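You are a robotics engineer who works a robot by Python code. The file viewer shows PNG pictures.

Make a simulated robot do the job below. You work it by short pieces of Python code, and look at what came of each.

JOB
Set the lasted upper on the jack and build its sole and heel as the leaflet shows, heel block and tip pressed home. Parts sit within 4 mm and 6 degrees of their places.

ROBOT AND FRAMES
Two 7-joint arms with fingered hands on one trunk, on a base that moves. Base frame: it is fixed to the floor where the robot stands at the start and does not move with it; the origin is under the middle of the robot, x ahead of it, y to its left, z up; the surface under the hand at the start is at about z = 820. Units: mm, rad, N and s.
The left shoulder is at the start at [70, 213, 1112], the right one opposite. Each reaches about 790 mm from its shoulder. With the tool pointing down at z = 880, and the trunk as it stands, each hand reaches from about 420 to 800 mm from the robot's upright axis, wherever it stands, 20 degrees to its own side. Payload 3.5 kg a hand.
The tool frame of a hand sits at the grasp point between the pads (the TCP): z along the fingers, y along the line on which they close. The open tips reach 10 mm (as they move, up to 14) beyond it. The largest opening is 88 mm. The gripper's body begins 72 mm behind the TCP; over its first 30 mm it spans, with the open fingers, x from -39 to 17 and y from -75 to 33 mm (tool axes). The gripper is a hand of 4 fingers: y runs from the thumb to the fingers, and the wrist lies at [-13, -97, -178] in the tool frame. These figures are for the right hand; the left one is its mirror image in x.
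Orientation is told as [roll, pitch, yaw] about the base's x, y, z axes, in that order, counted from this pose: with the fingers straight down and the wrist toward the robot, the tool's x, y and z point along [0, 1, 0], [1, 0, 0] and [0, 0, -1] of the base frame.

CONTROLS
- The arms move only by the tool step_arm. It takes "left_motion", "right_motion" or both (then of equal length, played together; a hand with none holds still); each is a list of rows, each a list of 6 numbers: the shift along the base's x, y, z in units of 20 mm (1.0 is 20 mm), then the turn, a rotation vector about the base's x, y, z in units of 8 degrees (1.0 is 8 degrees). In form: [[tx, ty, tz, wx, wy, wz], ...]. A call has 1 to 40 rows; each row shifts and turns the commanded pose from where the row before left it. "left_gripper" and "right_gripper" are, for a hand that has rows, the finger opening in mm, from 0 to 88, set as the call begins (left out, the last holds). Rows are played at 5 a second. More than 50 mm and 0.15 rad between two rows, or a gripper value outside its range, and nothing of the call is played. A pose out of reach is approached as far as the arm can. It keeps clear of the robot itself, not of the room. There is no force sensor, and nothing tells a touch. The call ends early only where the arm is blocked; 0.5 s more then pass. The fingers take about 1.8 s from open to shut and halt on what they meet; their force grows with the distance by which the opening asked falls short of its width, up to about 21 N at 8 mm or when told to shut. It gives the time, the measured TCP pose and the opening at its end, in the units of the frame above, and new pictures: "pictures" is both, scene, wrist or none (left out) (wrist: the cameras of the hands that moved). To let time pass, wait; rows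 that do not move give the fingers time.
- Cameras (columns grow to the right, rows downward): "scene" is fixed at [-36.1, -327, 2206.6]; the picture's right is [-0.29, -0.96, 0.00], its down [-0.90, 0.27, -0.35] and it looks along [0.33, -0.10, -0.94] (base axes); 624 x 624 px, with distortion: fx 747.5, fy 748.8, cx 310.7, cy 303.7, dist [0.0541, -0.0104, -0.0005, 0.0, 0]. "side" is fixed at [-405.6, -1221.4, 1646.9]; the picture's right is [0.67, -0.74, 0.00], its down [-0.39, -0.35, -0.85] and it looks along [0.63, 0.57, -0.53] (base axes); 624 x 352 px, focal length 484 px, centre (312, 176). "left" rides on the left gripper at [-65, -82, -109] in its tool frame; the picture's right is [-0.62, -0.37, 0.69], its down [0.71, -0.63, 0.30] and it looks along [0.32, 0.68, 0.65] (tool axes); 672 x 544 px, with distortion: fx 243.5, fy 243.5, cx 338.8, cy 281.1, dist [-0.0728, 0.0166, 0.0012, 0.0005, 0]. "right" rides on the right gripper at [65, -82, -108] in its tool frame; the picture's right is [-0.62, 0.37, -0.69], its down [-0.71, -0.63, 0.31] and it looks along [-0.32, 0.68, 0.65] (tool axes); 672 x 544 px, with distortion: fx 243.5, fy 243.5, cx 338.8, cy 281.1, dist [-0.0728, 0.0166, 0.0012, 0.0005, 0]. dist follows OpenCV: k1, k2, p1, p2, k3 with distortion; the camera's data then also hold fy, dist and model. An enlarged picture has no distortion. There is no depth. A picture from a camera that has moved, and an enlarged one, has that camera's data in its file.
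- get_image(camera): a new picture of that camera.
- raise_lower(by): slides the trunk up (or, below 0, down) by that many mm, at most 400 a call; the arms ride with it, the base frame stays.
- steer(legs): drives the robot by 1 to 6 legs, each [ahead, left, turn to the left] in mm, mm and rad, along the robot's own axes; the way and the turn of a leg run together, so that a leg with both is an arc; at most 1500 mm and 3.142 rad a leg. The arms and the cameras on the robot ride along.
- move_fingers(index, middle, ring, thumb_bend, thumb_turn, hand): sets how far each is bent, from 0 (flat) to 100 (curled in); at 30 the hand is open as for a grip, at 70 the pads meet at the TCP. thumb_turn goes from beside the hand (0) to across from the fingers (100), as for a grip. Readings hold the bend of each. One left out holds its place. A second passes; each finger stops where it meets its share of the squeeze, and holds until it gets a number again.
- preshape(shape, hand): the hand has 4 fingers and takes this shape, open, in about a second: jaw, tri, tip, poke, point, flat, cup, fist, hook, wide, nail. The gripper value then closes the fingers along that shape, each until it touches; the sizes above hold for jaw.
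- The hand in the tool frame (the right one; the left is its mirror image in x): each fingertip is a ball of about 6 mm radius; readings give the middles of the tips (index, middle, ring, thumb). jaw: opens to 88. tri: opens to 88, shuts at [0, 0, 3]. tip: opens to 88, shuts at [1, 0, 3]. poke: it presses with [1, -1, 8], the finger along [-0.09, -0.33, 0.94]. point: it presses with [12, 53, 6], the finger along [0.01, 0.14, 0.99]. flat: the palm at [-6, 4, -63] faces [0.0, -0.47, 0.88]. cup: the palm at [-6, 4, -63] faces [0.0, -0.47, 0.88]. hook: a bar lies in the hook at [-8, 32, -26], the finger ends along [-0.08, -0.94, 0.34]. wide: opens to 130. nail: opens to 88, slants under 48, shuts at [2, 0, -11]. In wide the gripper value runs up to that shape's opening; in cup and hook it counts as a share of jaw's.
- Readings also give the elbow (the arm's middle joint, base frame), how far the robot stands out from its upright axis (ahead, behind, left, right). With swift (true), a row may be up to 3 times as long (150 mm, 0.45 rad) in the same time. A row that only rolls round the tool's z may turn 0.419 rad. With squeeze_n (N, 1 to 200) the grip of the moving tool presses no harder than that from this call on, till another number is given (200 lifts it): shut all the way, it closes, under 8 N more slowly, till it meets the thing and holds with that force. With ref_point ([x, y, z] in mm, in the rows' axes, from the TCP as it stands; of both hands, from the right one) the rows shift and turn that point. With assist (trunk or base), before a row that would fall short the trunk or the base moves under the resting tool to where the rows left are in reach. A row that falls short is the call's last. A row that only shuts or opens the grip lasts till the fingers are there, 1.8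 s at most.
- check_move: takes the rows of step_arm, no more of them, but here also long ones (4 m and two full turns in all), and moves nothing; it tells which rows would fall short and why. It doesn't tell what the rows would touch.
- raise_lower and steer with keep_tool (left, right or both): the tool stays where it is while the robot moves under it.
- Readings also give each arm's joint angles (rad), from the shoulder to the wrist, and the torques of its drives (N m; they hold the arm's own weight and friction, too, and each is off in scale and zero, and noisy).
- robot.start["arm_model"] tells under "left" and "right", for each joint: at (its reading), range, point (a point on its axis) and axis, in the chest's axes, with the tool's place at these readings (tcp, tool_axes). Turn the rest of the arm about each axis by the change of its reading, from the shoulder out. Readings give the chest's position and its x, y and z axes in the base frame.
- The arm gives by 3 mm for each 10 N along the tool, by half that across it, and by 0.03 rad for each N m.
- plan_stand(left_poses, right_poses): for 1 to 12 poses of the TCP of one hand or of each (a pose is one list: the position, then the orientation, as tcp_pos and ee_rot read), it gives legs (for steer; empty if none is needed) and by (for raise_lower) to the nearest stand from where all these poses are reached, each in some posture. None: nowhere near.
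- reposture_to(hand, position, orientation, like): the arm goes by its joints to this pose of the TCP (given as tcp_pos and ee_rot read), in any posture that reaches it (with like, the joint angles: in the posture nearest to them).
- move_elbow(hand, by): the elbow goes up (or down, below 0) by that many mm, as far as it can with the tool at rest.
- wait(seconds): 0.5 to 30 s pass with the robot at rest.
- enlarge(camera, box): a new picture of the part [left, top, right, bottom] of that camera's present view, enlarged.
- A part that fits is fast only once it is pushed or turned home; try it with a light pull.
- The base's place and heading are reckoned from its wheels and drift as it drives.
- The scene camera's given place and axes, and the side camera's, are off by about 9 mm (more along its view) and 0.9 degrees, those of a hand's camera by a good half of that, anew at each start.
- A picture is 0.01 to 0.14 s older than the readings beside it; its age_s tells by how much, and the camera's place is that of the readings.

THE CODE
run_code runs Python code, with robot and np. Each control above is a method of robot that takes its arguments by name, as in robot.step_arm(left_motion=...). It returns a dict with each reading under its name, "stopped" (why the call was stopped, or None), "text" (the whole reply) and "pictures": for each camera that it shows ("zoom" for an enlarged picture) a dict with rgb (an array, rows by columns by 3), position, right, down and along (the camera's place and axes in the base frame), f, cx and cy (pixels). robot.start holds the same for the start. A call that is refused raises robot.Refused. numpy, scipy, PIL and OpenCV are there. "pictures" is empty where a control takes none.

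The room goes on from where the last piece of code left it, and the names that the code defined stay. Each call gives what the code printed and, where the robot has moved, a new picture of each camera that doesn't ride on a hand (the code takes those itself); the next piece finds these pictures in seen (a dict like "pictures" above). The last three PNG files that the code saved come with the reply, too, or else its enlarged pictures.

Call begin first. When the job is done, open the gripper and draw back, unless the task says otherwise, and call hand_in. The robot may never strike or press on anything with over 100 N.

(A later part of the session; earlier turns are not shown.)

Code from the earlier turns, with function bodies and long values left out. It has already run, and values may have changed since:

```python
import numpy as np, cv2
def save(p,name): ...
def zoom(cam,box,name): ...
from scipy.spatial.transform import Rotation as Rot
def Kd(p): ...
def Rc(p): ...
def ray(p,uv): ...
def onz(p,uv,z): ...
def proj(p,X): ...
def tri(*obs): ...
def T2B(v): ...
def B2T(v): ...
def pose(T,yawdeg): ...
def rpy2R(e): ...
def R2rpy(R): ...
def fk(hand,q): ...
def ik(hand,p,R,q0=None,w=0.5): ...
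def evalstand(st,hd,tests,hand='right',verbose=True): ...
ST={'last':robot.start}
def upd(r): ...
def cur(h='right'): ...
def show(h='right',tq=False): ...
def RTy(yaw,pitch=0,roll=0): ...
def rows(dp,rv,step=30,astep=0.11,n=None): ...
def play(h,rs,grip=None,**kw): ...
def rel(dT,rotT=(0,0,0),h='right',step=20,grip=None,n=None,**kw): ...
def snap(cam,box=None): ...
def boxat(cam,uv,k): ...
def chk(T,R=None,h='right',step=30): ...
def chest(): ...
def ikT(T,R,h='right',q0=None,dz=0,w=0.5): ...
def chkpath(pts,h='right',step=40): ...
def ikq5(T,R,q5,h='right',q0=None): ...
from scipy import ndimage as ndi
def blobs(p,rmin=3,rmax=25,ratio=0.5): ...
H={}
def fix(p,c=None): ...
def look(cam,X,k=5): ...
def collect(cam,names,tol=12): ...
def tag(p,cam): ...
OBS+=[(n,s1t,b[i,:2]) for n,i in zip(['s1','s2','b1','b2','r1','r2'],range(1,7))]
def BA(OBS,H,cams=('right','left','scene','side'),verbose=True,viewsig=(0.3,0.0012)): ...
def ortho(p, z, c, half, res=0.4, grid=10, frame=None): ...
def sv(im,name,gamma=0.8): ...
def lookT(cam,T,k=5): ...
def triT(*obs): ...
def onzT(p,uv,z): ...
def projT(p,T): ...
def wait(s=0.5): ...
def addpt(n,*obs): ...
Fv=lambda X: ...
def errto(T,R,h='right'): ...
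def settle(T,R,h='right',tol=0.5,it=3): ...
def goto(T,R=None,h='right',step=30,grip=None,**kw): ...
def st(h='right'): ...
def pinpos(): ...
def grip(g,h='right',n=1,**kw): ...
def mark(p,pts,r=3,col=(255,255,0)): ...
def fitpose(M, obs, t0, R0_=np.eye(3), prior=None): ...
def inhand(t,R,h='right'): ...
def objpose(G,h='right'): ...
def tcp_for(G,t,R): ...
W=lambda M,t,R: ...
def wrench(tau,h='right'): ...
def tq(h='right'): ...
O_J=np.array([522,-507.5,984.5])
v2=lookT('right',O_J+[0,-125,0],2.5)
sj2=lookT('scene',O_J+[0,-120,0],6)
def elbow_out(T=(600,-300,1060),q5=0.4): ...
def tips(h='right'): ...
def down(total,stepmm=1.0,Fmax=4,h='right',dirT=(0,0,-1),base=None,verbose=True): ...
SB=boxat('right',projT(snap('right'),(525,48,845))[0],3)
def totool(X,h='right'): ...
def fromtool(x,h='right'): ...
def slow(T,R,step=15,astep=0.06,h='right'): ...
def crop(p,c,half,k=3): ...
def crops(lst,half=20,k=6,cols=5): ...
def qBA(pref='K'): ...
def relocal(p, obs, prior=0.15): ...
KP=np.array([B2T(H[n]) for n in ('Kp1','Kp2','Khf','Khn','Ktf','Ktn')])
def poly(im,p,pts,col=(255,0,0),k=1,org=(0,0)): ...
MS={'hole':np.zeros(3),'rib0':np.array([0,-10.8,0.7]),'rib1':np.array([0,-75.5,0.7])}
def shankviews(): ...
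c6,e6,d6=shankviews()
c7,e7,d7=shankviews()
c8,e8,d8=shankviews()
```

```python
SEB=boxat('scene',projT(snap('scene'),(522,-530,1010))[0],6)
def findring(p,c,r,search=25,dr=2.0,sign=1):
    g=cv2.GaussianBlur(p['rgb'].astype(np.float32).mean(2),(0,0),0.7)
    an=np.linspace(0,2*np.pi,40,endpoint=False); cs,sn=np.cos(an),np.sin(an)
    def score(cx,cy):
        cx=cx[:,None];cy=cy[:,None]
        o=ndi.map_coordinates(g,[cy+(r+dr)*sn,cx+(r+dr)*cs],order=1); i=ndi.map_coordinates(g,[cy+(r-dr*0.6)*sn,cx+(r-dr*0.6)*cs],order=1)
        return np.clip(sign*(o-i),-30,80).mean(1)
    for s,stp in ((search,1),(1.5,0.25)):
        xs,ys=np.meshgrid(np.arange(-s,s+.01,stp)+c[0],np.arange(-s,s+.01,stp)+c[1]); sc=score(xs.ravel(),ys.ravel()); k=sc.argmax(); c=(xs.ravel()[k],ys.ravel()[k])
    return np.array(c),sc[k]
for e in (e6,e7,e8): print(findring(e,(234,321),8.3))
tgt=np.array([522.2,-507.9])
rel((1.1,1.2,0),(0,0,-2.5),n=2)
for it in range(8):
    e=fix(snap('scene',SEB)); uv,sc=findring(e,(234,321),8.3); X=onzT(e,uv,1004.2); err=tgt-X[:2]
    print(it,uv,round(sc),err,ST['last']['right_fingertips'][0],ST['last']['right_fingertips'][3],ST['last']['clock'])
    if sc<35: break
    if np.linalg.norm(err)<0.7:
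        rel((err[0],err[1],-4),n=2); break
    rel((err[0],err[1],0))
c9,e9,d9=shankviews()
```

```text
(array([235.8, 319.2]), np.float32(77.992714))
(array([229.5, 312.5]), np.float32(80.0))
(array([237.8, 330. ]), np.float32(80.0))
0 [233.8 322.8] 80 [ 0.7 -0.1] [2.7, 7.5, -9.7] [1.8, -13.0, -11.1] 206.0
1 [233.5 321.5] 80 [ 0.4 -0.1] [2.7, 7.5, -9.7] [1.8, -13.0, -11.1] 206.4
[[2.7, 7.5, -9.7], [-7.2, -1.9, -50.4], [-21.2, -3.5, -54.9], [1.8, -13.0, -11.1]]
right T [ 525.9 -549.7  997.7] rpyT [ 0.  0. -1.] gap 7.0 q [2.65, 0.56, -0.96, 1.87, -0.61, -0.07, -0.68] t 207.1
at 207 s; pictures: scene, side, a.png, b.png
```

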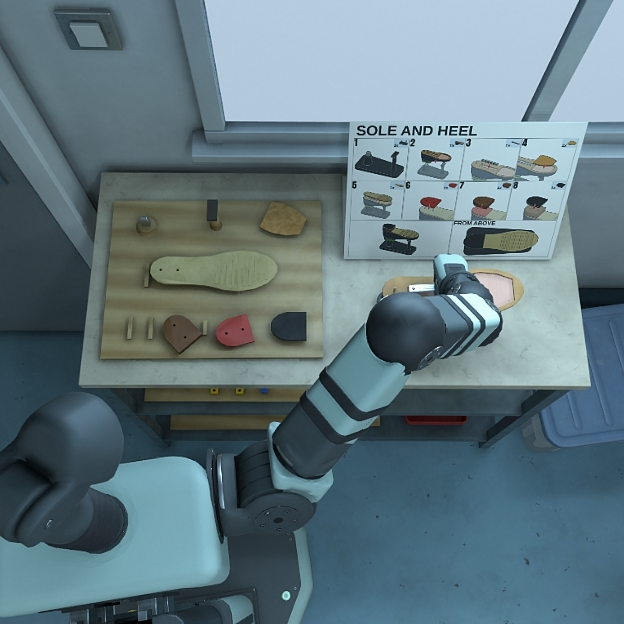

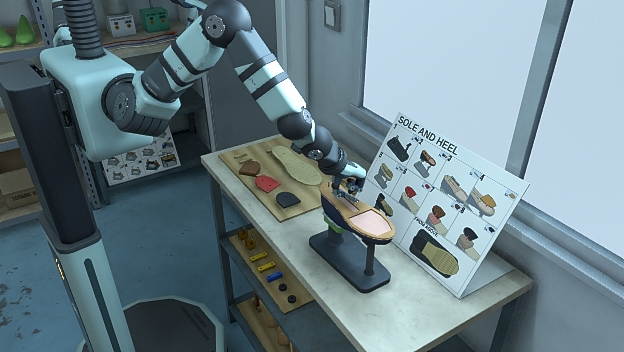

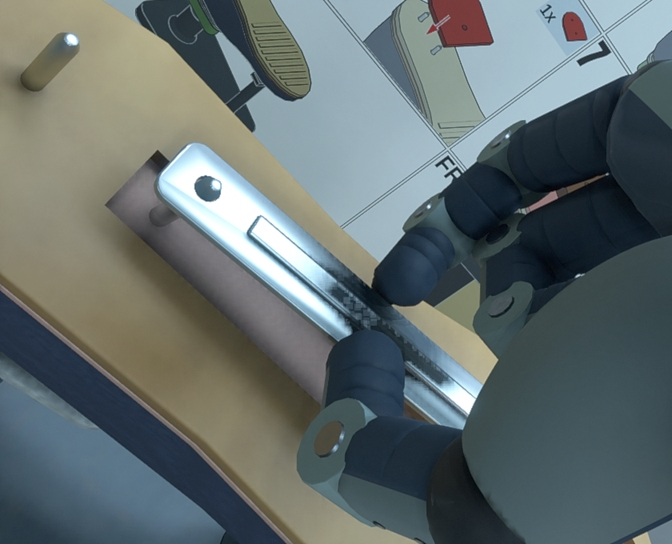

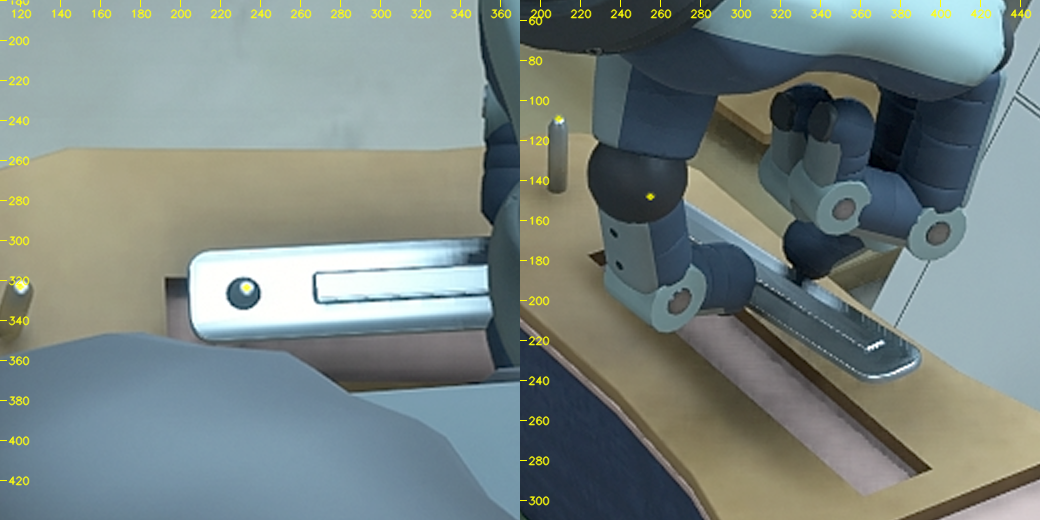

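```python
rel((0,0,-12),step=2); wait()
c10,e10,d10=shankviews()
```

```text
[[2.7, 7.5, -9.7], [-7.2, -1.9, -50.4], [-21.2, -3.5, -54.9], [1.8, -13.0, -11.1]]
right T [ 526.  -550.7  986.2] rpyT [ 0.  0. -1.] gap 7.0 q [2.63, 0.58, -0.95, 1.86, -0.61, -0.05, -0.69] t 209.0
at 209 s; pictures: scene, side, a.png, b.png
```

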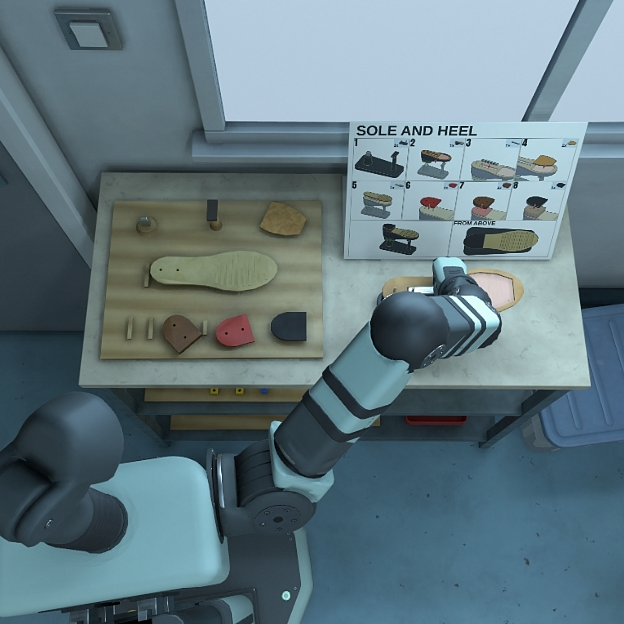

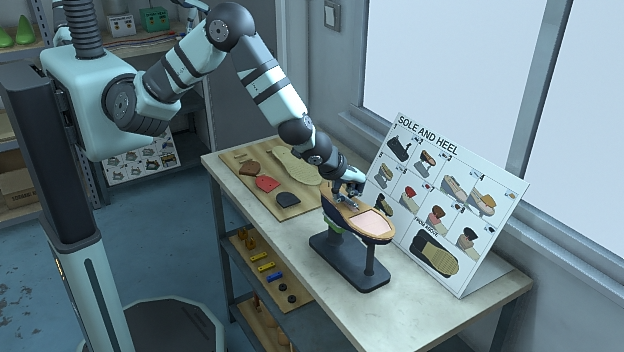

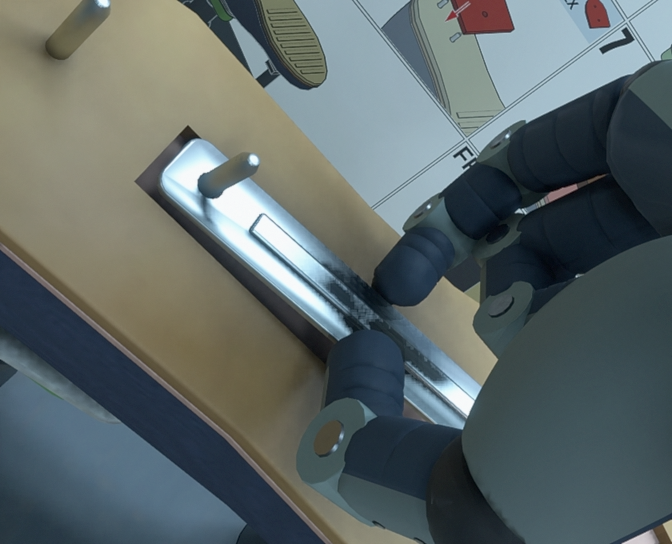

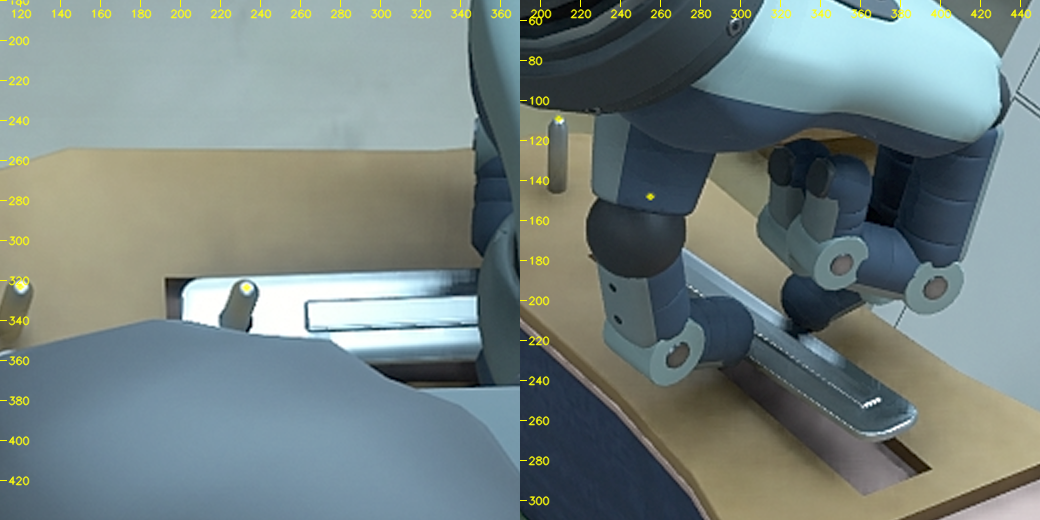

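```python
c10r=relocal(c10,[('Kp2',(252.5,160)),('Khf',(189,125)),('Khn',(135,181))])
t,R=fitpose(MS,[('hole',c10r,(209.5,185)),('rib0',c10r,(257,222)),('rib0',e10,(263.5,337)),('rib1',d10,(365.5,251.5))],np.array([522.2,-507.9,990.]),prior=[1,1,0,0,.3,0])
print('far end',t+R@[0,-83,0],'pinch',t+R@[0,-41,0],'tips',tips()[[0,3]]+c10r['shift'])
print(onzT(d10,(395,284),984.7),onzT(d10,(362,298),984.7))
```

```text
relocal right [-0.6  0.2  0.6]
pose [ 522.2 -507.9  988. ] rpy [-6.11, 0.01, -0.12] res [0.11, 0.1, 0.31, 0.21]
far end [ 522.  -590.4  996.9] pinch [ 522.1 -548.7  992.4] tips [[ 533.  -547.9  996.5]
 [ 512.4 -548.4  997.9]]
[ 529.  -593.1  984.7] [ 513.1 -593.4  984.7]
at 209 s; pictures: none, as the robot has not moved
```

```python
rel((-0.4,0,-2),step=1)
down(7,1.0,2.0)
a=lookT('side',(522,-545,1010),6)
rel((0,0,0.7)); grip(24); rel((0,0,25),step=6); wait()
c11,e11,d11=shankviews(); sv(np.hstack([crop(a,(320,220),130,2),crop(d11,(320,220),130,2)]),'c.png')
```

```text
0 [ 524.7 -551.   982.5] exp 981.8 F [ 0.6 -0.  -0.4]
1 [ 524.6 -550.9  982.6] exp 980.8 F [ 0.  -0.7  0.4]
2 [ 525.2 -550.4  979.6] exp 979.8 F [ 1.5 -0.5 -2.6]
3 [ 525.4 -550.2  979.1] exp 978.8 F [ 2.2 -1.4 -1.6]
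4 [ 526.6 -550.6  980.9] exp 977.8 F [ 0.  -0.8  2. ]
gap 20.5 tips [[2.3, 13.7, -13.1], [-7.2, -3.0, -43.2], [-21.1, -5.3, -49.5], [1.7, -15.3, -11.9]] bend [72.0, 96.0, 98.0, 50.0, 100.0]
[[2.3, 18.6, -10.3], [-7.7, -3.3, -40.0], [-21.1, -5.5, -45.9], [1.6, -18.9, -10.9]]
right T [ 526.2 -552.4 1003.8] rpyT [ 0.  0. -1.] gap 23.6 q [2.66, 0.54, -0.97, 1.87, -0.61, -0.09, -0.67] t 216.3
at 216 s; pictures: scene, side, a.png, b.png, c.png
```

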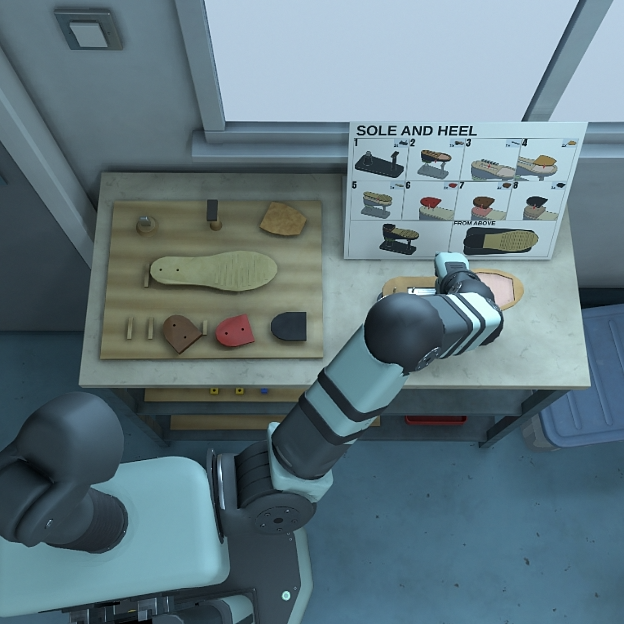

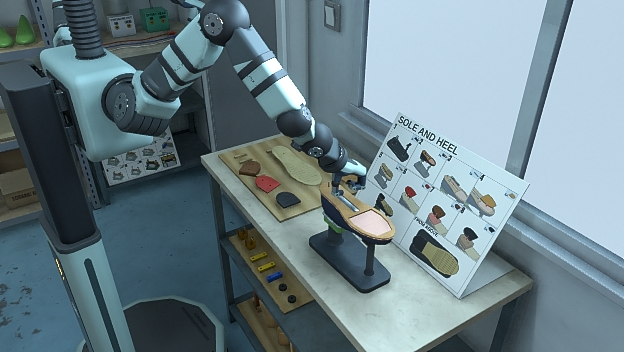

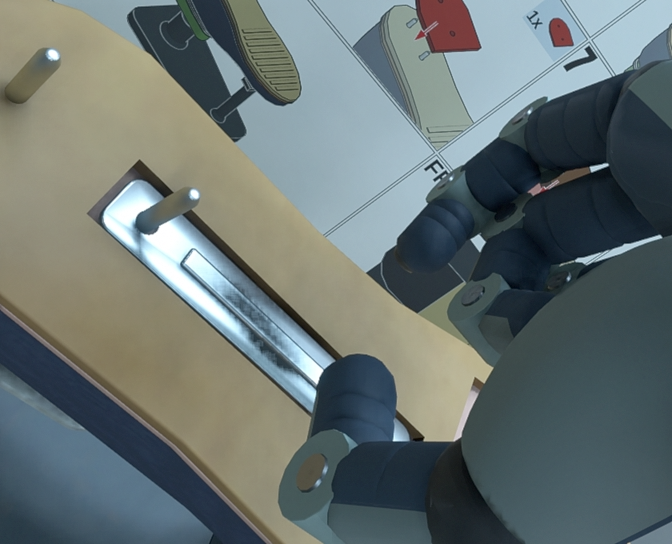

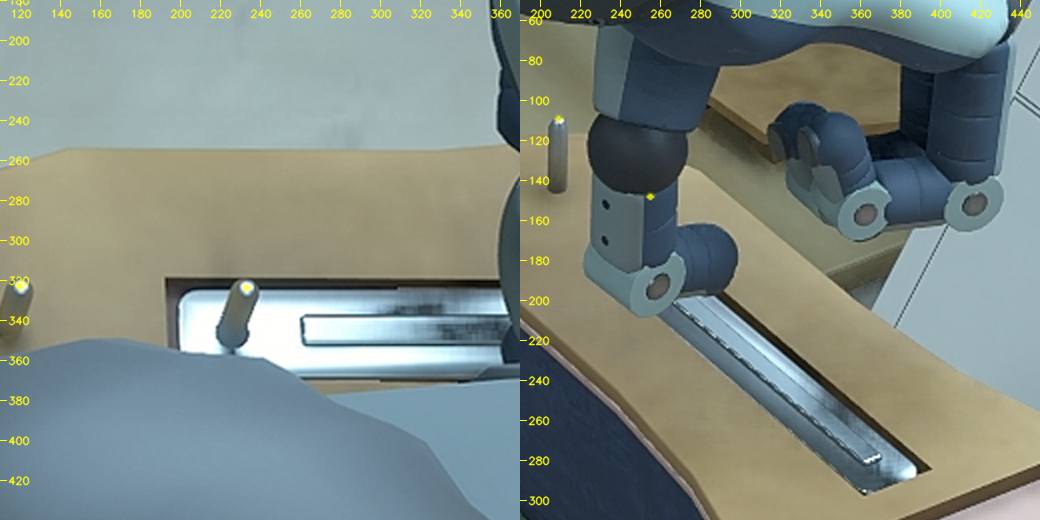

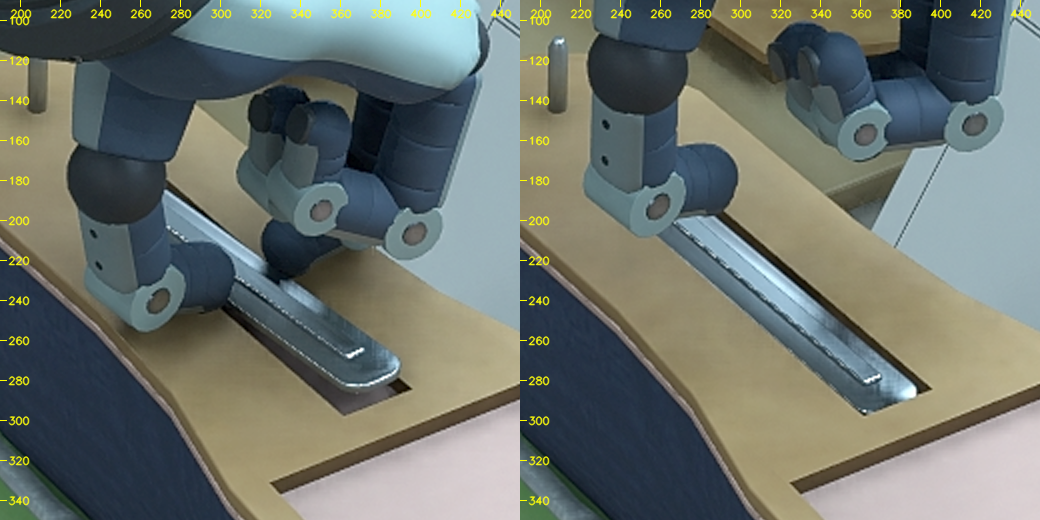

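```python
rel((0,0,40),step=15)
goto((530,-420,1060),RTy(0))
upd(robot.preshape(shape='jaw',hand='right'))
elbow_out()
goto((690,-290,930),RTy(5)); wait(); show()
f1=lookT('right',(750,-270,838),3.5); sv(f1,'a.png')
fs=lookT('scene',O_J+[0,-120,0],6); fs2=lookT('scene',O_J+[0,-30,0],6)
goto((650,-250,900),RTy(-15,pitch=-8)); wait(); show()
f2=lookT('right',(750,-270,838),3.5); sv(f2,'b.png')
f3=lookT('side',(750,-270,838),6); sv(np.vstack([f3['rgb'],fs2['rgb'][150:480]]),'c.png')
```

```text
right T [ 600.8 -300.8 1060.2] rpyT [0.1 0.1 5. ] gap 82.3 q [2.77, 0.55, 0.1, 2.08, 0.39, 0.02, -0.39] t 225.9 
right T [ 689.8 -289.1  930. ] rpyT [0.1 0.1 5. ] gap 82.3 q [2.18, 0.47, 0.2, 1.64, 0.21, 0.11, -0.42] t 228.6 
right T [ 648.5 -251.1  900.5] rpyT [ -0.1  -8.2 -14.7] gap 82.3 q [2.08, 0.31, 0.37, 1.86, 0.65, 0.54, 0.22] t 230.4
at 230 s; pictures: scene, side, a.png, b.png, c.png
```

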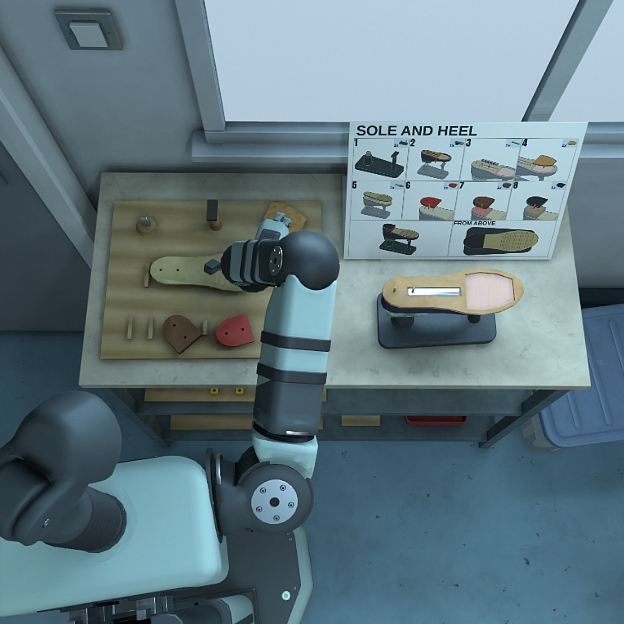

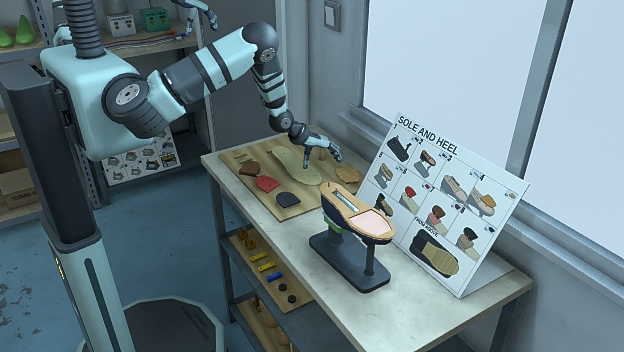

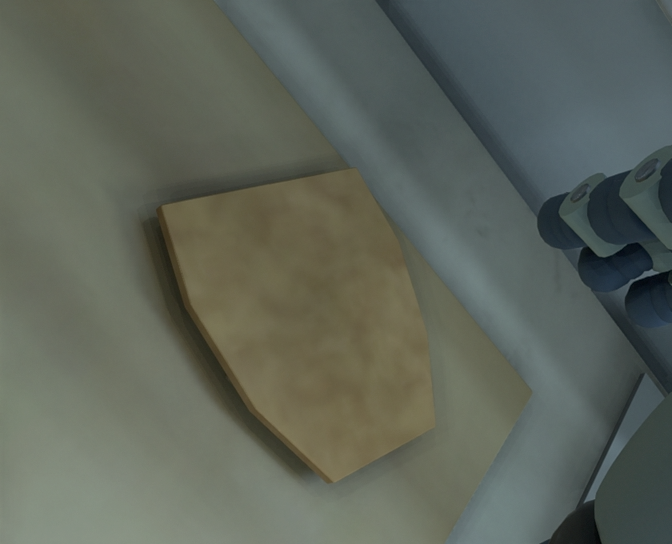

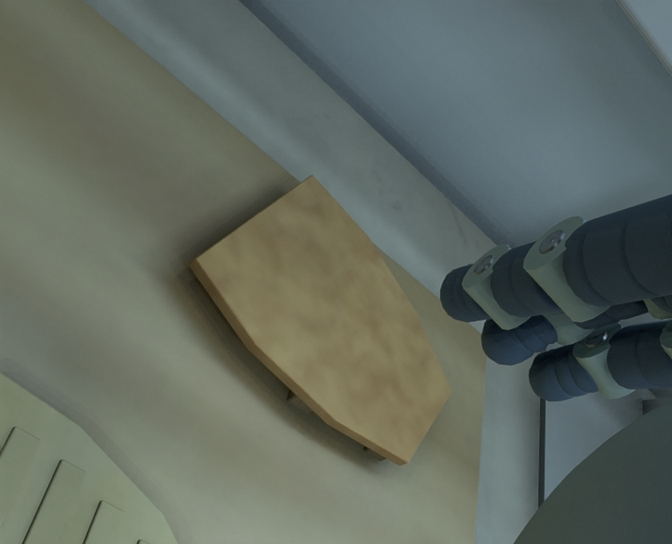

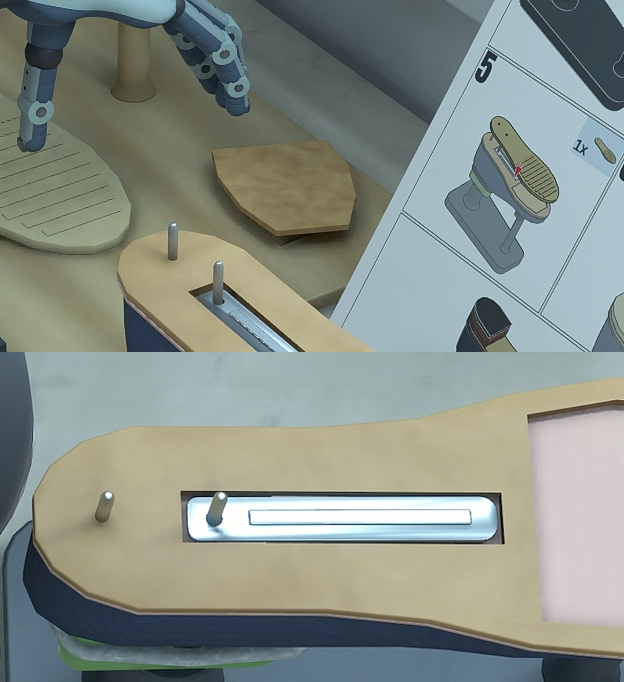

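```python
CK={}
for n,o in {'hn':[(f1,(162,206)),(f2,(196,259)),(f3,(212,150))],'hf':[(f1,(357,168)),(f2,(313,175)),(f3,(326,141))],'tf':[(f1,(434,428)),(f2,(452,392)),(f3,(349,224))],'tn':[(f1,(334,483)),(f2,(407,463)),(f3,(279,231))],'n1':[(f1,(192,306)),(f2,(250,340))],'n2':[(f1,(254,408)),(f2,(334,419))]}.items():
    CK[n],r_=triT(*o); print(n,CK[n],r_)
print('lower edge',triT((f1,(157,209)),(f2,(190,265))))
def planeframe(P,xdir):
    P=np.array(P); c=P.mean(0); n=np.linalg.svd(P-c)[2][2]; n*=np.sign(n[2]); x=xdir-n*(xdir@n); x/=np.linalg.norm(x); return c,np.array([x,np.cross(n,x),n]).T
c_,Rk=planeframe([CK[k] for k in('hn','hf','tf','tn')],CK['hf']-CK['hn']); print(c_,Rot.from_matrix(Rk).as_euler('xyz',degrees=True))
ok=(CK['hn']+CK['hf'])/2
sv(np.hstack([ortho(fix(f1),0,(0,-40),(45,55),0.2,frame=(ok,Rk)),ortho(fix(sj2),984.7,(522.7,-643.5),(45,55),0.2)]),'a.png')
```

```text
hn [ 718.7 -225.3  840.7] [0.3, 0.2, 0.1]
hf [ 775.8 -249.9  840.7] [0.6, 0.1, 0.7]
tf [ 736.3 -321.7  840.7] [0.2, 0.1, 0.3]
tn [ 702.6 -307.2  840. ] [0.2, 0.5, 0.7]
n1 [ 709.1 -248.7  836.9] [0.5, 0.5]
n2 [ 700.3 -277.6  840.6] [0.1, 0.1]
lower edge (array([ 718.7, -225.3,  837.8]), [0.4, 0.4])
[ 733.4 -276.   840.5] [  0.2  -0.3 -23.3]
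at 230 s; pictures: a.png
```

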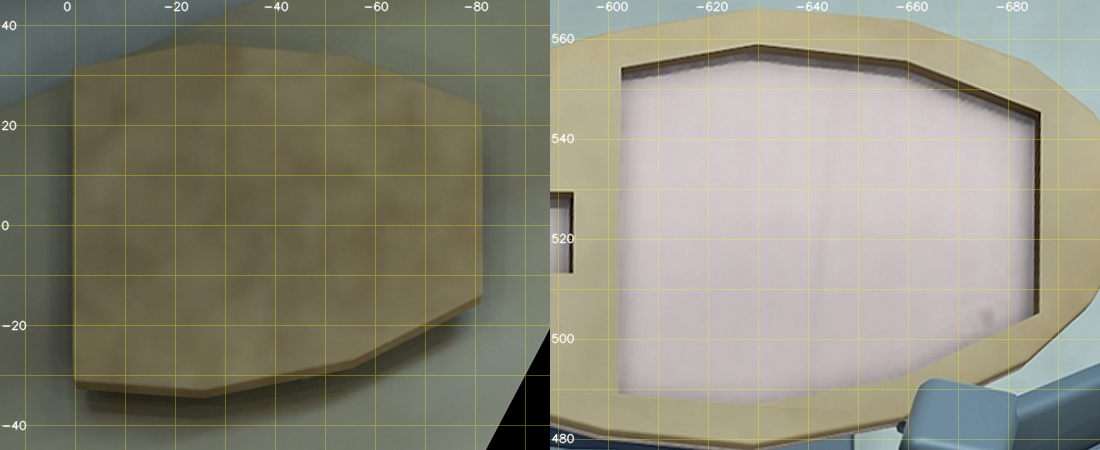

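```python
rel((0,0,10))
r=upd(robot.preshape(shape='tri',hand='right')); print(r['right_fingertips'],r['right_finger_gap'])
grip(68,squeeze_n=200); grip(56); grip(84)
Rk=Rot.from_euler('z',-23.3,degrees=True).as_matrix(); ok=np.array([747.25,-237.6,840.6])
gp=ok+Rk@[2.0,-37,0]; print(gp)
goto((gp[0],gp[1],885),RTy(-23.3)); wait(); show()
f4=lookT('right',gp,2.5)
MC={'hn':np.array([-31.1,0,0]),'hf':np.array([31.1,0,0]),'tf':np.array([23.3,-81.5,0]),'tn':np.array([-13.6,-81.5,0]),'n1':np.array([-32.7,-26,0]),'n2':np.array([-27,-55.3,0])}
sv(mark(f4,np.r_[W(MC,ok,Rk),tips()]),'a.png')
```

```text
[[6.3, 49.3, 2.8], [-6.7, 50.1, 2.9], [-20.7, -6.4, -42.5], [-0.5, -49.5, 0.7]] 82.4
gap 68.0 tips [[6.3, 40.2, 4.1], [-8.1, 38.6, 3.4], [-20.2, -6.1, -46.2], [-0.6, -40.6, 2.6]] bend [39.0, 40.0, 95.0, 39.0, 99.0]
gap 57.3 tips [[6.8, 34.2, 2.9], [-7.0, 33.9, 3.8], [-20.2, -6.1, -46.2], [-0.4, -34.5, 2.6]] bend [44.0, 45.0, 95.0, 44.0, 99.0]
gap 79.8 tips [[7.4, 48.0, 3.3], [-6.7, 47.7, 2.6], [-20.2, -6.1, -46.2], [0.2, -48.0, 1.8]] bend [32.0, 32.0, 95.0, 34.0, 98.0]
[ 734.5 -272.4  840.6]
right T [ 734.8 -272.9  884. ] rpyT [  0.2   0.  -23.4] gap 79.8 q [1.9, 0.26, 0.38, 1.29, 0.6, 0.08, 0.1] t 243.2
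at 243 s; pictures: scene, side, a.png
```

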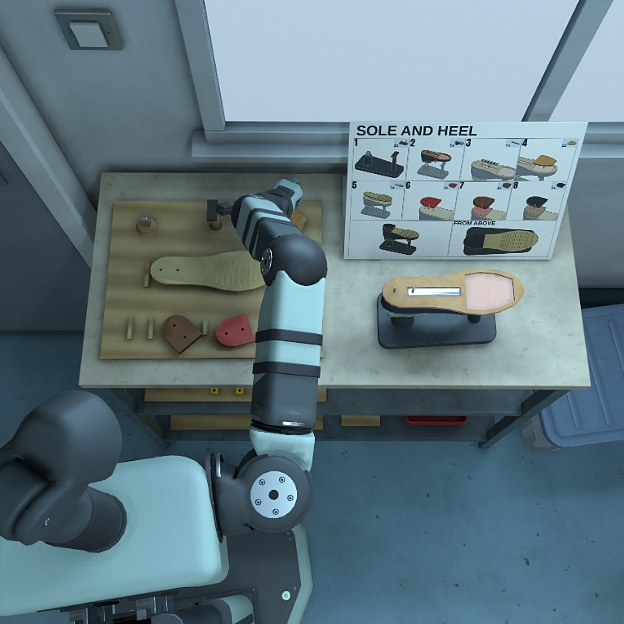

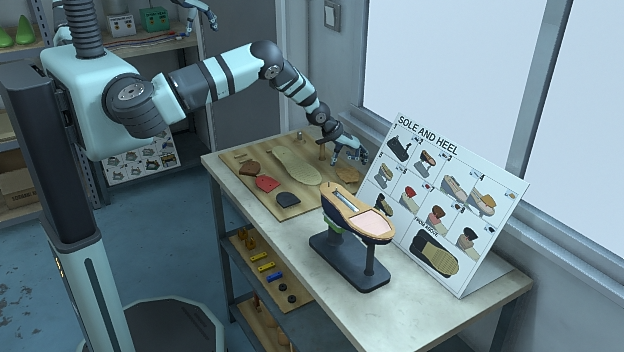

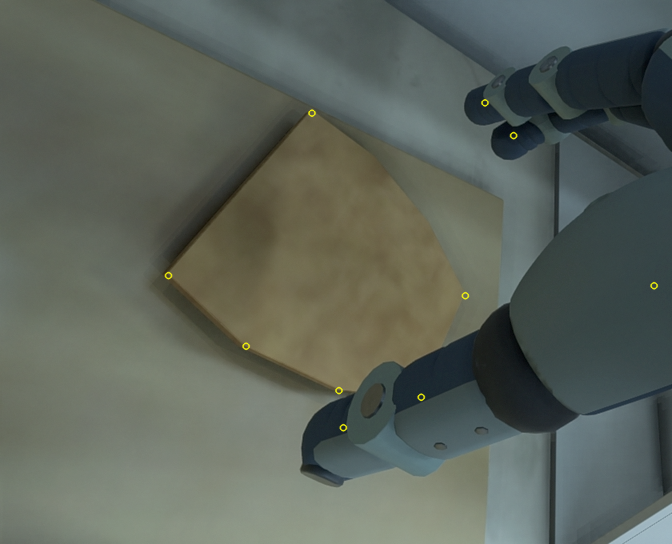

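```python
rel((-0.3,0.3,-30),step=10); rel((0,0,-9.5),step=3); wait(); show()
def avgT(n=4,h='right',amp=0.4):
    # average several readings by tiny back-and-forth moves
    P=[st(h)[0]]
    for i in range(n):
        s=amp*(1 if i%2==0 else -1); rel((0,0,s),h=h); P.append(st(h)[0]-[0,0,amp*(i%2==0)])
    return np.mean(P,0)
a=avgT(); print(a); rel((0,0,842.8-a[2]))
grip(0,squeeze_n=7); show(); print(tips())
f5=lookT('right',gp,2.2); sv(mark(f5,np.r_[W(MC,ok,Rk),tips()]),'a.png')
rel((0,0,15),step=5); wait(); show(); print(ST['last']['right_fingertips'])
f6=lookT('right',gp+[0,0,15],2.2); sv(mark(f6,np.r_[W(MC,ok+[0,0,15],Rk),tips()]),'b.png')
f7=lookT('side',gp+[0,0,15],6); sv(mark(f7,W(MC,ok+[0,0,15],Rk),2),'c.png')
```

```text
right T [ 733.1 -270.2  845. ] rpyT [  0.1  -0.1 -23.4] gap 79.8 q [1.79, 0.24, 0.37, 1.22, 0.56, 0.11, 0.11] t 245.9 
[ 733.3 -270.2  845. ]
gap 62.2 tips [[7.9, 37.4, 2.3], [-7.2, 37.3, 3.3], [-19.3, -6.2, -50.9], [0.0, -37.6, 2.7]] bend [41.0, 42.0, 99.0, 42.0, 99.0]
right T [ 734.4 -271.7  841.9] rpyT [  0.1  -0.1 -23.4] gap 62.2 q [1.79, 0.24, 0.37, 1.21, 0.56, 0.11, 0.11] t 250.0 
[[ 771.9 -279.3  839.7]
 [ 765.8 -293.1  838.6]
 [ 721.  -287.   892.8]
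 [ 699.9 -256.7  839.2]]
right T [ 733.6 -270.9  856. ] rpyT [  0.1  -0.1 -23.4] gap 64.6 q [1.83, 0.25, 0.37, 1.25, 0.58, 0.1, 0.11] t 251.5 
[[7.9, 37.4, 2.3], [-6.3, 35.3, 3.0], [-21.5, -3.9, -55.3], [0.0, -37.6, 2.7]]
at 252 s; pictures: scene, side, a.png, b.png, c.png
```

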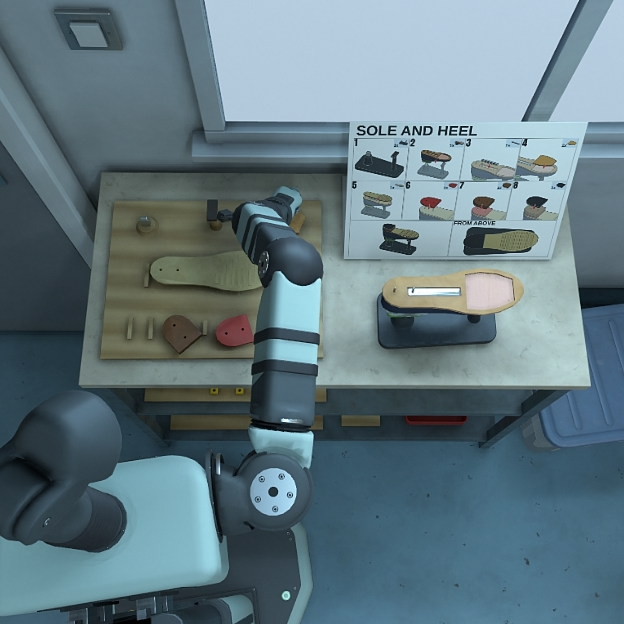

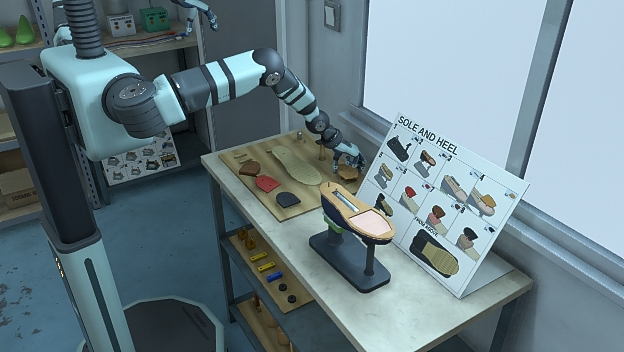

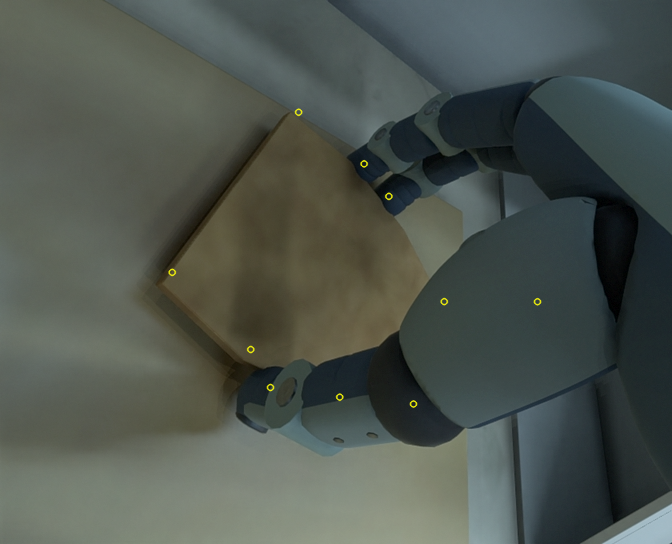

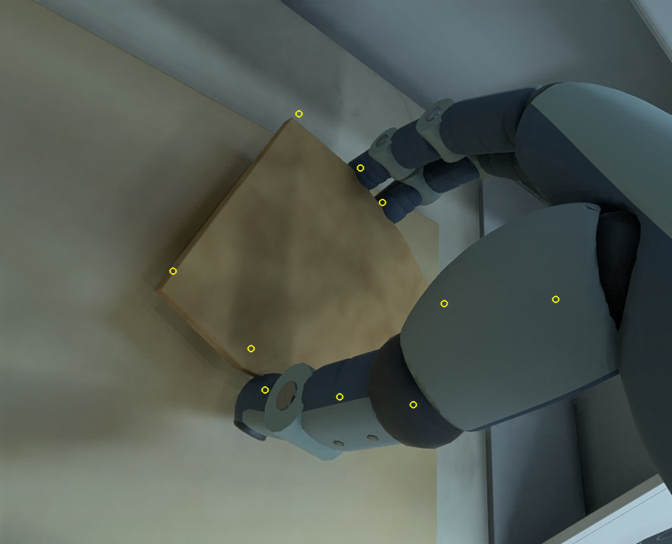

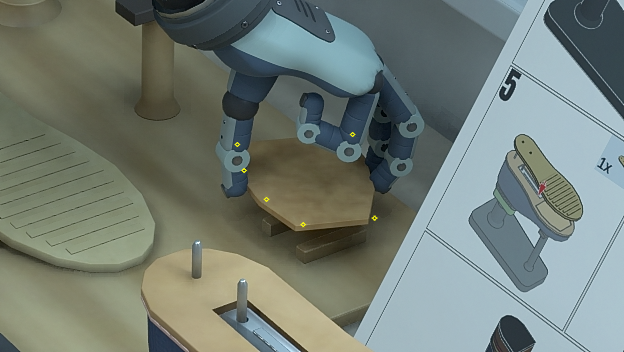

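```python
slow((690,-262,930),RTy(-20)); slow((590,-300,1030),RTy(0),step=20); slow((524,-560,1035),RTy(0),step=20); slow((524,-642,1015),RTy(0)); wait(); show(); print(ST['last']['right_fingertips'])
gT=st()[0]
g1=lookT('right',gT+[0,15,-10],2.2); sv(g1,'a.png')
g2=lookT('side',gT+[0,0,-10],6); g3=lookT('scene',gT+[0,0,-10],6); sv(g2,'b.png'); sv(g3,'c.png')
```

```text
right T [ 526.7 -642.7 1015.7] rpyT [ 0.1  0.1 -0.1] gap 62.0 q [2.7, 0.77, -1.03, 1.48, -0.64, -0.35, -0.68] t 261.6 
[[6.7, 36.6, 4.3], [-6.3, 35.3, 3.0], [-21.2, -4.1, -55.2], [-0.3, -37.7, 1.5]]
at 262 s; pictures: scene, side, a.png, b.png, c.png
```

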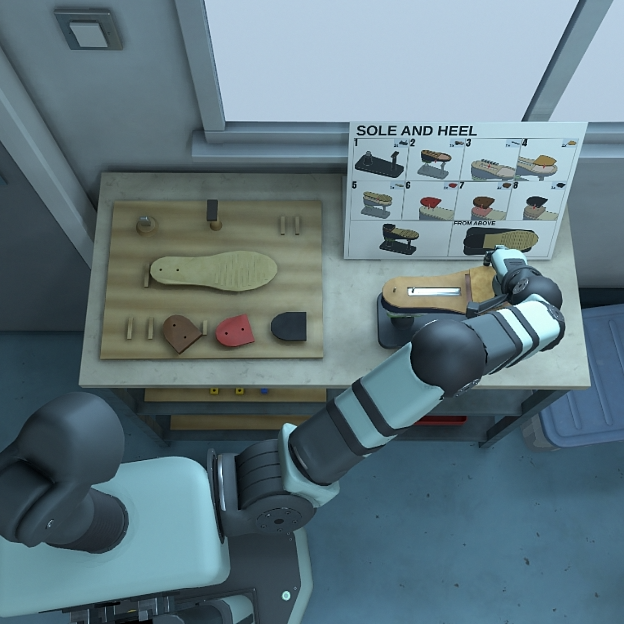

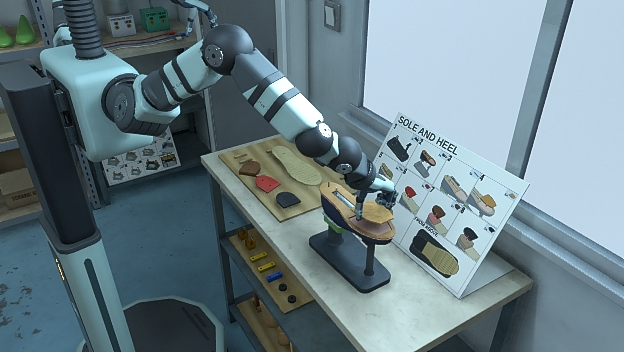

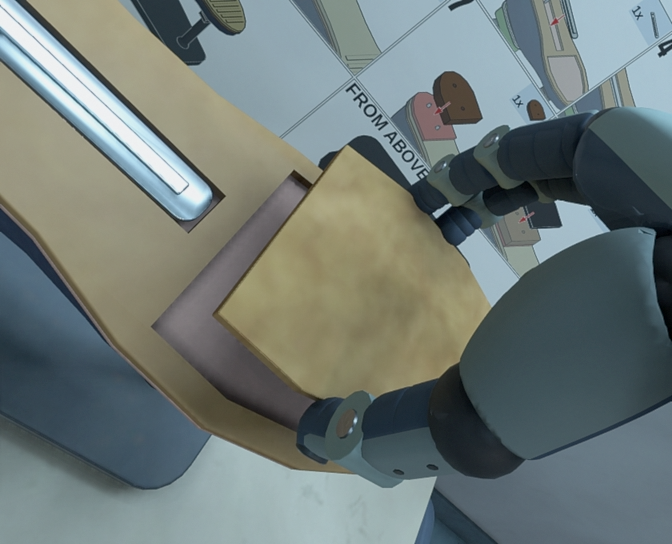

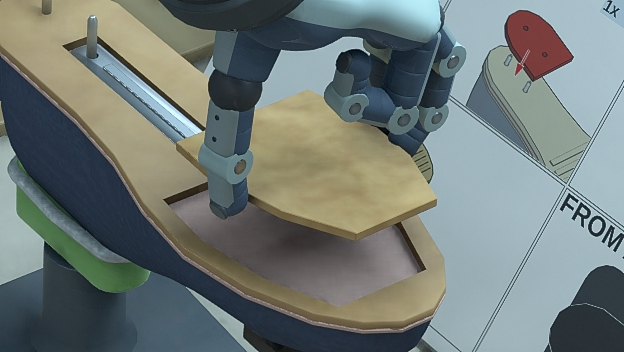

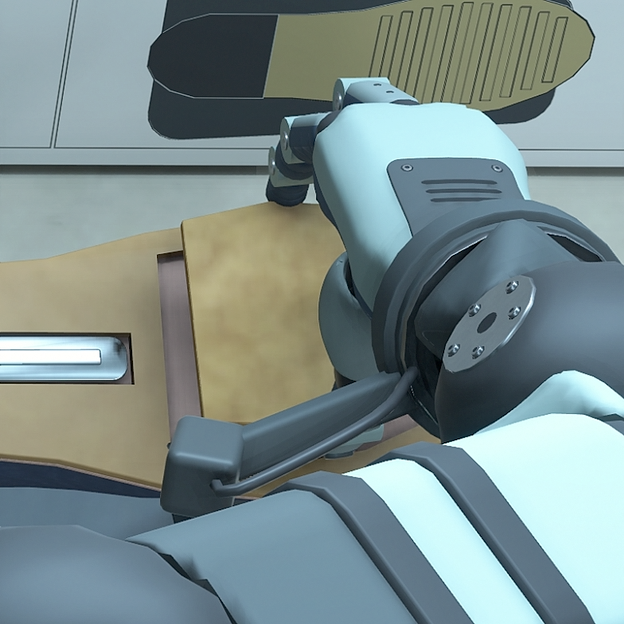

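```python
L={'Krhf':[(g1,(294,170)),(g3,(157,254)),(v2,(349,154)),(sj2,(222,207))],
'Krhn':[(g1,(151,326)),(g2,(163,199)),(v2,(195,271)),(sj2,(238,412))],
'Krtf':[(g2,(426,270)),(v2,(499,331)),(sj2,(508,234))],
'Krtn':[(g2,(340,308)),(v2,(441,414)),(sj2,(520,360))]}
C=[('hn',g1,(218,314)),('hn',g2,(177,143)),('hf',g1,(346,145)),('hf',g2,(311,90)),('hf',g3,(184,221)),('tf',g2,(437,198)),('tn',g2,(357,233))]
sv(crops([x for v in L.values() for x in v]+[(p,uv) for n,p,uv in C]+[(g1,(225,196)),(g1,(189,233))],half=16,k=6,cols=6),'a.png')
```

```text
at 262 s; pictures: a.png
```

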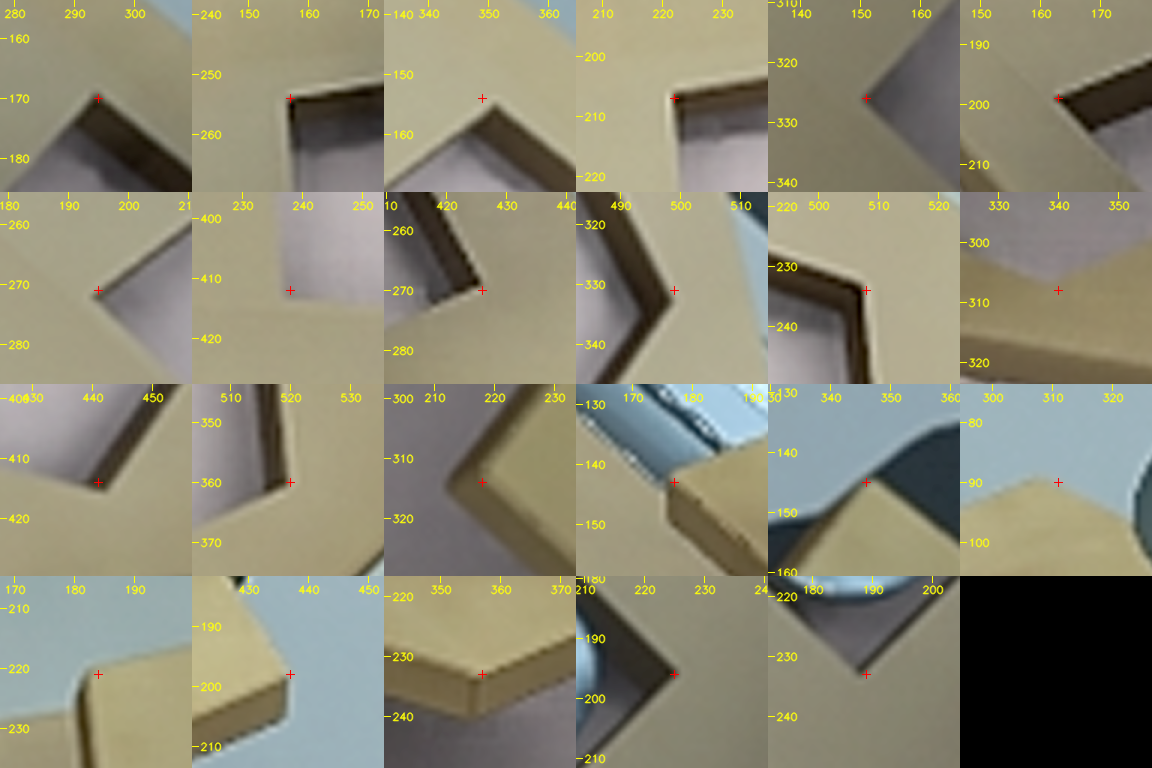

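```python
L={'Krhf':[(g1,(294,169.5)),(g3,(156.7,254)),(v2,(351,155)),(sj2,(221.7,206.5))],
'Krhn':[(g1,(150.5,326)),(g2,(162.7,199)),(v2,(194,272)),(sj2,(236.7,413))],
'Krtf':[(g2,(426,270)),(v2,(498.7,332.5)),(sj2,(507.5,233))],
'Krtn':[(g2,(339,306.5)),(v2,(442,415.5)),(sj2,(519.5,360.3))]}
for n,o in L.items(): addpt(n,*o)
for n,uv in (('Ktf',(225.3,196)),('Ktn',(188,233))): OBS.append((n,{k:v for k,v in g1.items() if k!='rgb'},np.array(uv,float)))
qBA()
g1r=relocal(g1,[('Krhf',(294,169.5)),('Krhn',(150.5,326)),('Ktf',(225.3,196)),('Ktn',(188,233))])
C=[('hn',g1r,(217.5,314)),('hn',g2,(176,142.5)),('hf',g1r,(347,144)),('hf',g2,(309.5,89)),('hf',g3,(182,220.5)),('tf',g2,(436.5,198.5)),('tn',g2,(356,233.5))]
t,R=fitpose(MC,C,np.array([524,-605,1012.]))
print(W(MC,t,R))
RC={k:B2T(H['Kr'+k]) for k in('hn','hf','tf','tn')}
print('recess centre',np.mean(list(RC.values()),0),'cork centre',np.mean([R@MC[k]+t for k in RC],0))
```

```text
Krhf [ 554.7 -603.   984.1] [0.2, 0.2, 0.7, 0.3]
Krhn [ 489.3 -602.4  984.5] [0.3, 0.2, 0.6, 0.2]
Krtf [ 545.6 -687.3  984.4] [0.4, 0.7, 0.5]
Krtn [ 505.3 -686.9  984.8] [0.1, 0.6, 0.6]
right [ 1.  -1.6  4.7] [-0.14, 0.23, -0.08] sd [1.1 0.7 1.1] [0.11, 0.13, 0.08] rms 0.07
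left [ 0.  0. -0.] [0.0, 0.0, -0.0] sd [4. 4. 4.] [0.46, 0.46, 0.46] rms None
scene [ -2.4   3.7 -17. ] [-0.26, 0.3, 0.23] sd [4.3 4.6 1.9] [0.19, 0.17, 0.06] rms 0.16
side [ 1.7 -3.  -6.1] [-0.7, 0.62, 0.61] sd [2.2 2.8 2.4] [0.11, 0.09, 0.16] rms 0.23
Jtop [ 522.1 -508.   915.2] sd [0.6 0.6 1.6] maxres 0.82
Khf [ 530.2 -498.5  985.3] sd [1.1 0.8 2.6] maxres 0.03
Khn [ 513.9 -498.3  985.3] sd [0.6 0.5 1.6] maxres 0.11
Kp1 [ 522.2 -475.  1002.3] sd [0.6 0.5 1.6] maxres 0.14
Kp2 [ 522.  -507.9 1002.1] sd [0.6 0.5 1.6] maxres 0.17
Krhf [ 554.2 -602.9  984.6] sd [0.7 0.6 1.7] maxres 0.11
Krhn [ 489.  -602.3  984.7] sd [0.6 0.6 1.6] maxres 0.08
Krtf [ 545.6 -687.1  984.2] sd [0.6 0.7 1.7] maxres 0.15
Krtn [ 505.2 -686.7  984.6] sd [0.6 0.7 1.7] maxres 0.15
Ktf [ 529.6 -593.2  984.1] sd [0.8 0.6 1.8] maxres 0.07
Ktn [ 513.2 -593.1  984.4] sd [0.7 0.6 1.9] maxres 0.12
view rms 0.39 0.0003
relocal right [-0.2 -0.2  0.3]
pose [ 522.1 -605.5 1012.8] rpy [-2.0, -0.12, 1.45] res [0.13, 0.13, 0.15, 1.22, 0.09, 0.19, 0.62]
[[ 491.  -606.3 1012.7]
 [ 553.2 -604.7 1012.9]
 [ 547.4 -686.3 1015.7]
 [ 510.5 -687.3 1015.6]
 [ 490.  -632.3 1013.6]
 [ 496.5 -661.4 1014.7]]
recess centre [ 523.5 -644.8  984.6] cork centre [ 525.5 -646.2 1014.2]
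at 262 s; pictures: none, as the robot has not moved
```

```python
rel((-1.9,1.3,-4),(2.0,0.1,-2.0),n=4); rel((0,0,-14),step=3); wait(); show(); print(ST['last']['right_fingertips'])
gT=st()[0]
g1=lookT('right',gT+[0,20,-10],2.5); sv(g1,'a.png')
g2=lookT('side',gT+[0,0,-10],6); g3=lookT('scene',gT+[0,0,-10],6); sv(crop(g2,(300,180),160,3),'b.png'); sv(g3,'c.png')
```

```text
right T [ 524.1 -643.7  996.2] rpyT [ 1.7  0.3 -2. ] gap 64.3 q [2.67, 0.8, -1.01, 1.48, -0.63, -0.32, -0.67] t 264.6 
[[6.7, 36.6, 4.3], [-6.3, 35.3, 3.0], [-21.2, -4.1, -55.2], [0.3, -37.9, 3.0]]
at 265 s; pictures: scene, side, a.png, b.png, c.png
```

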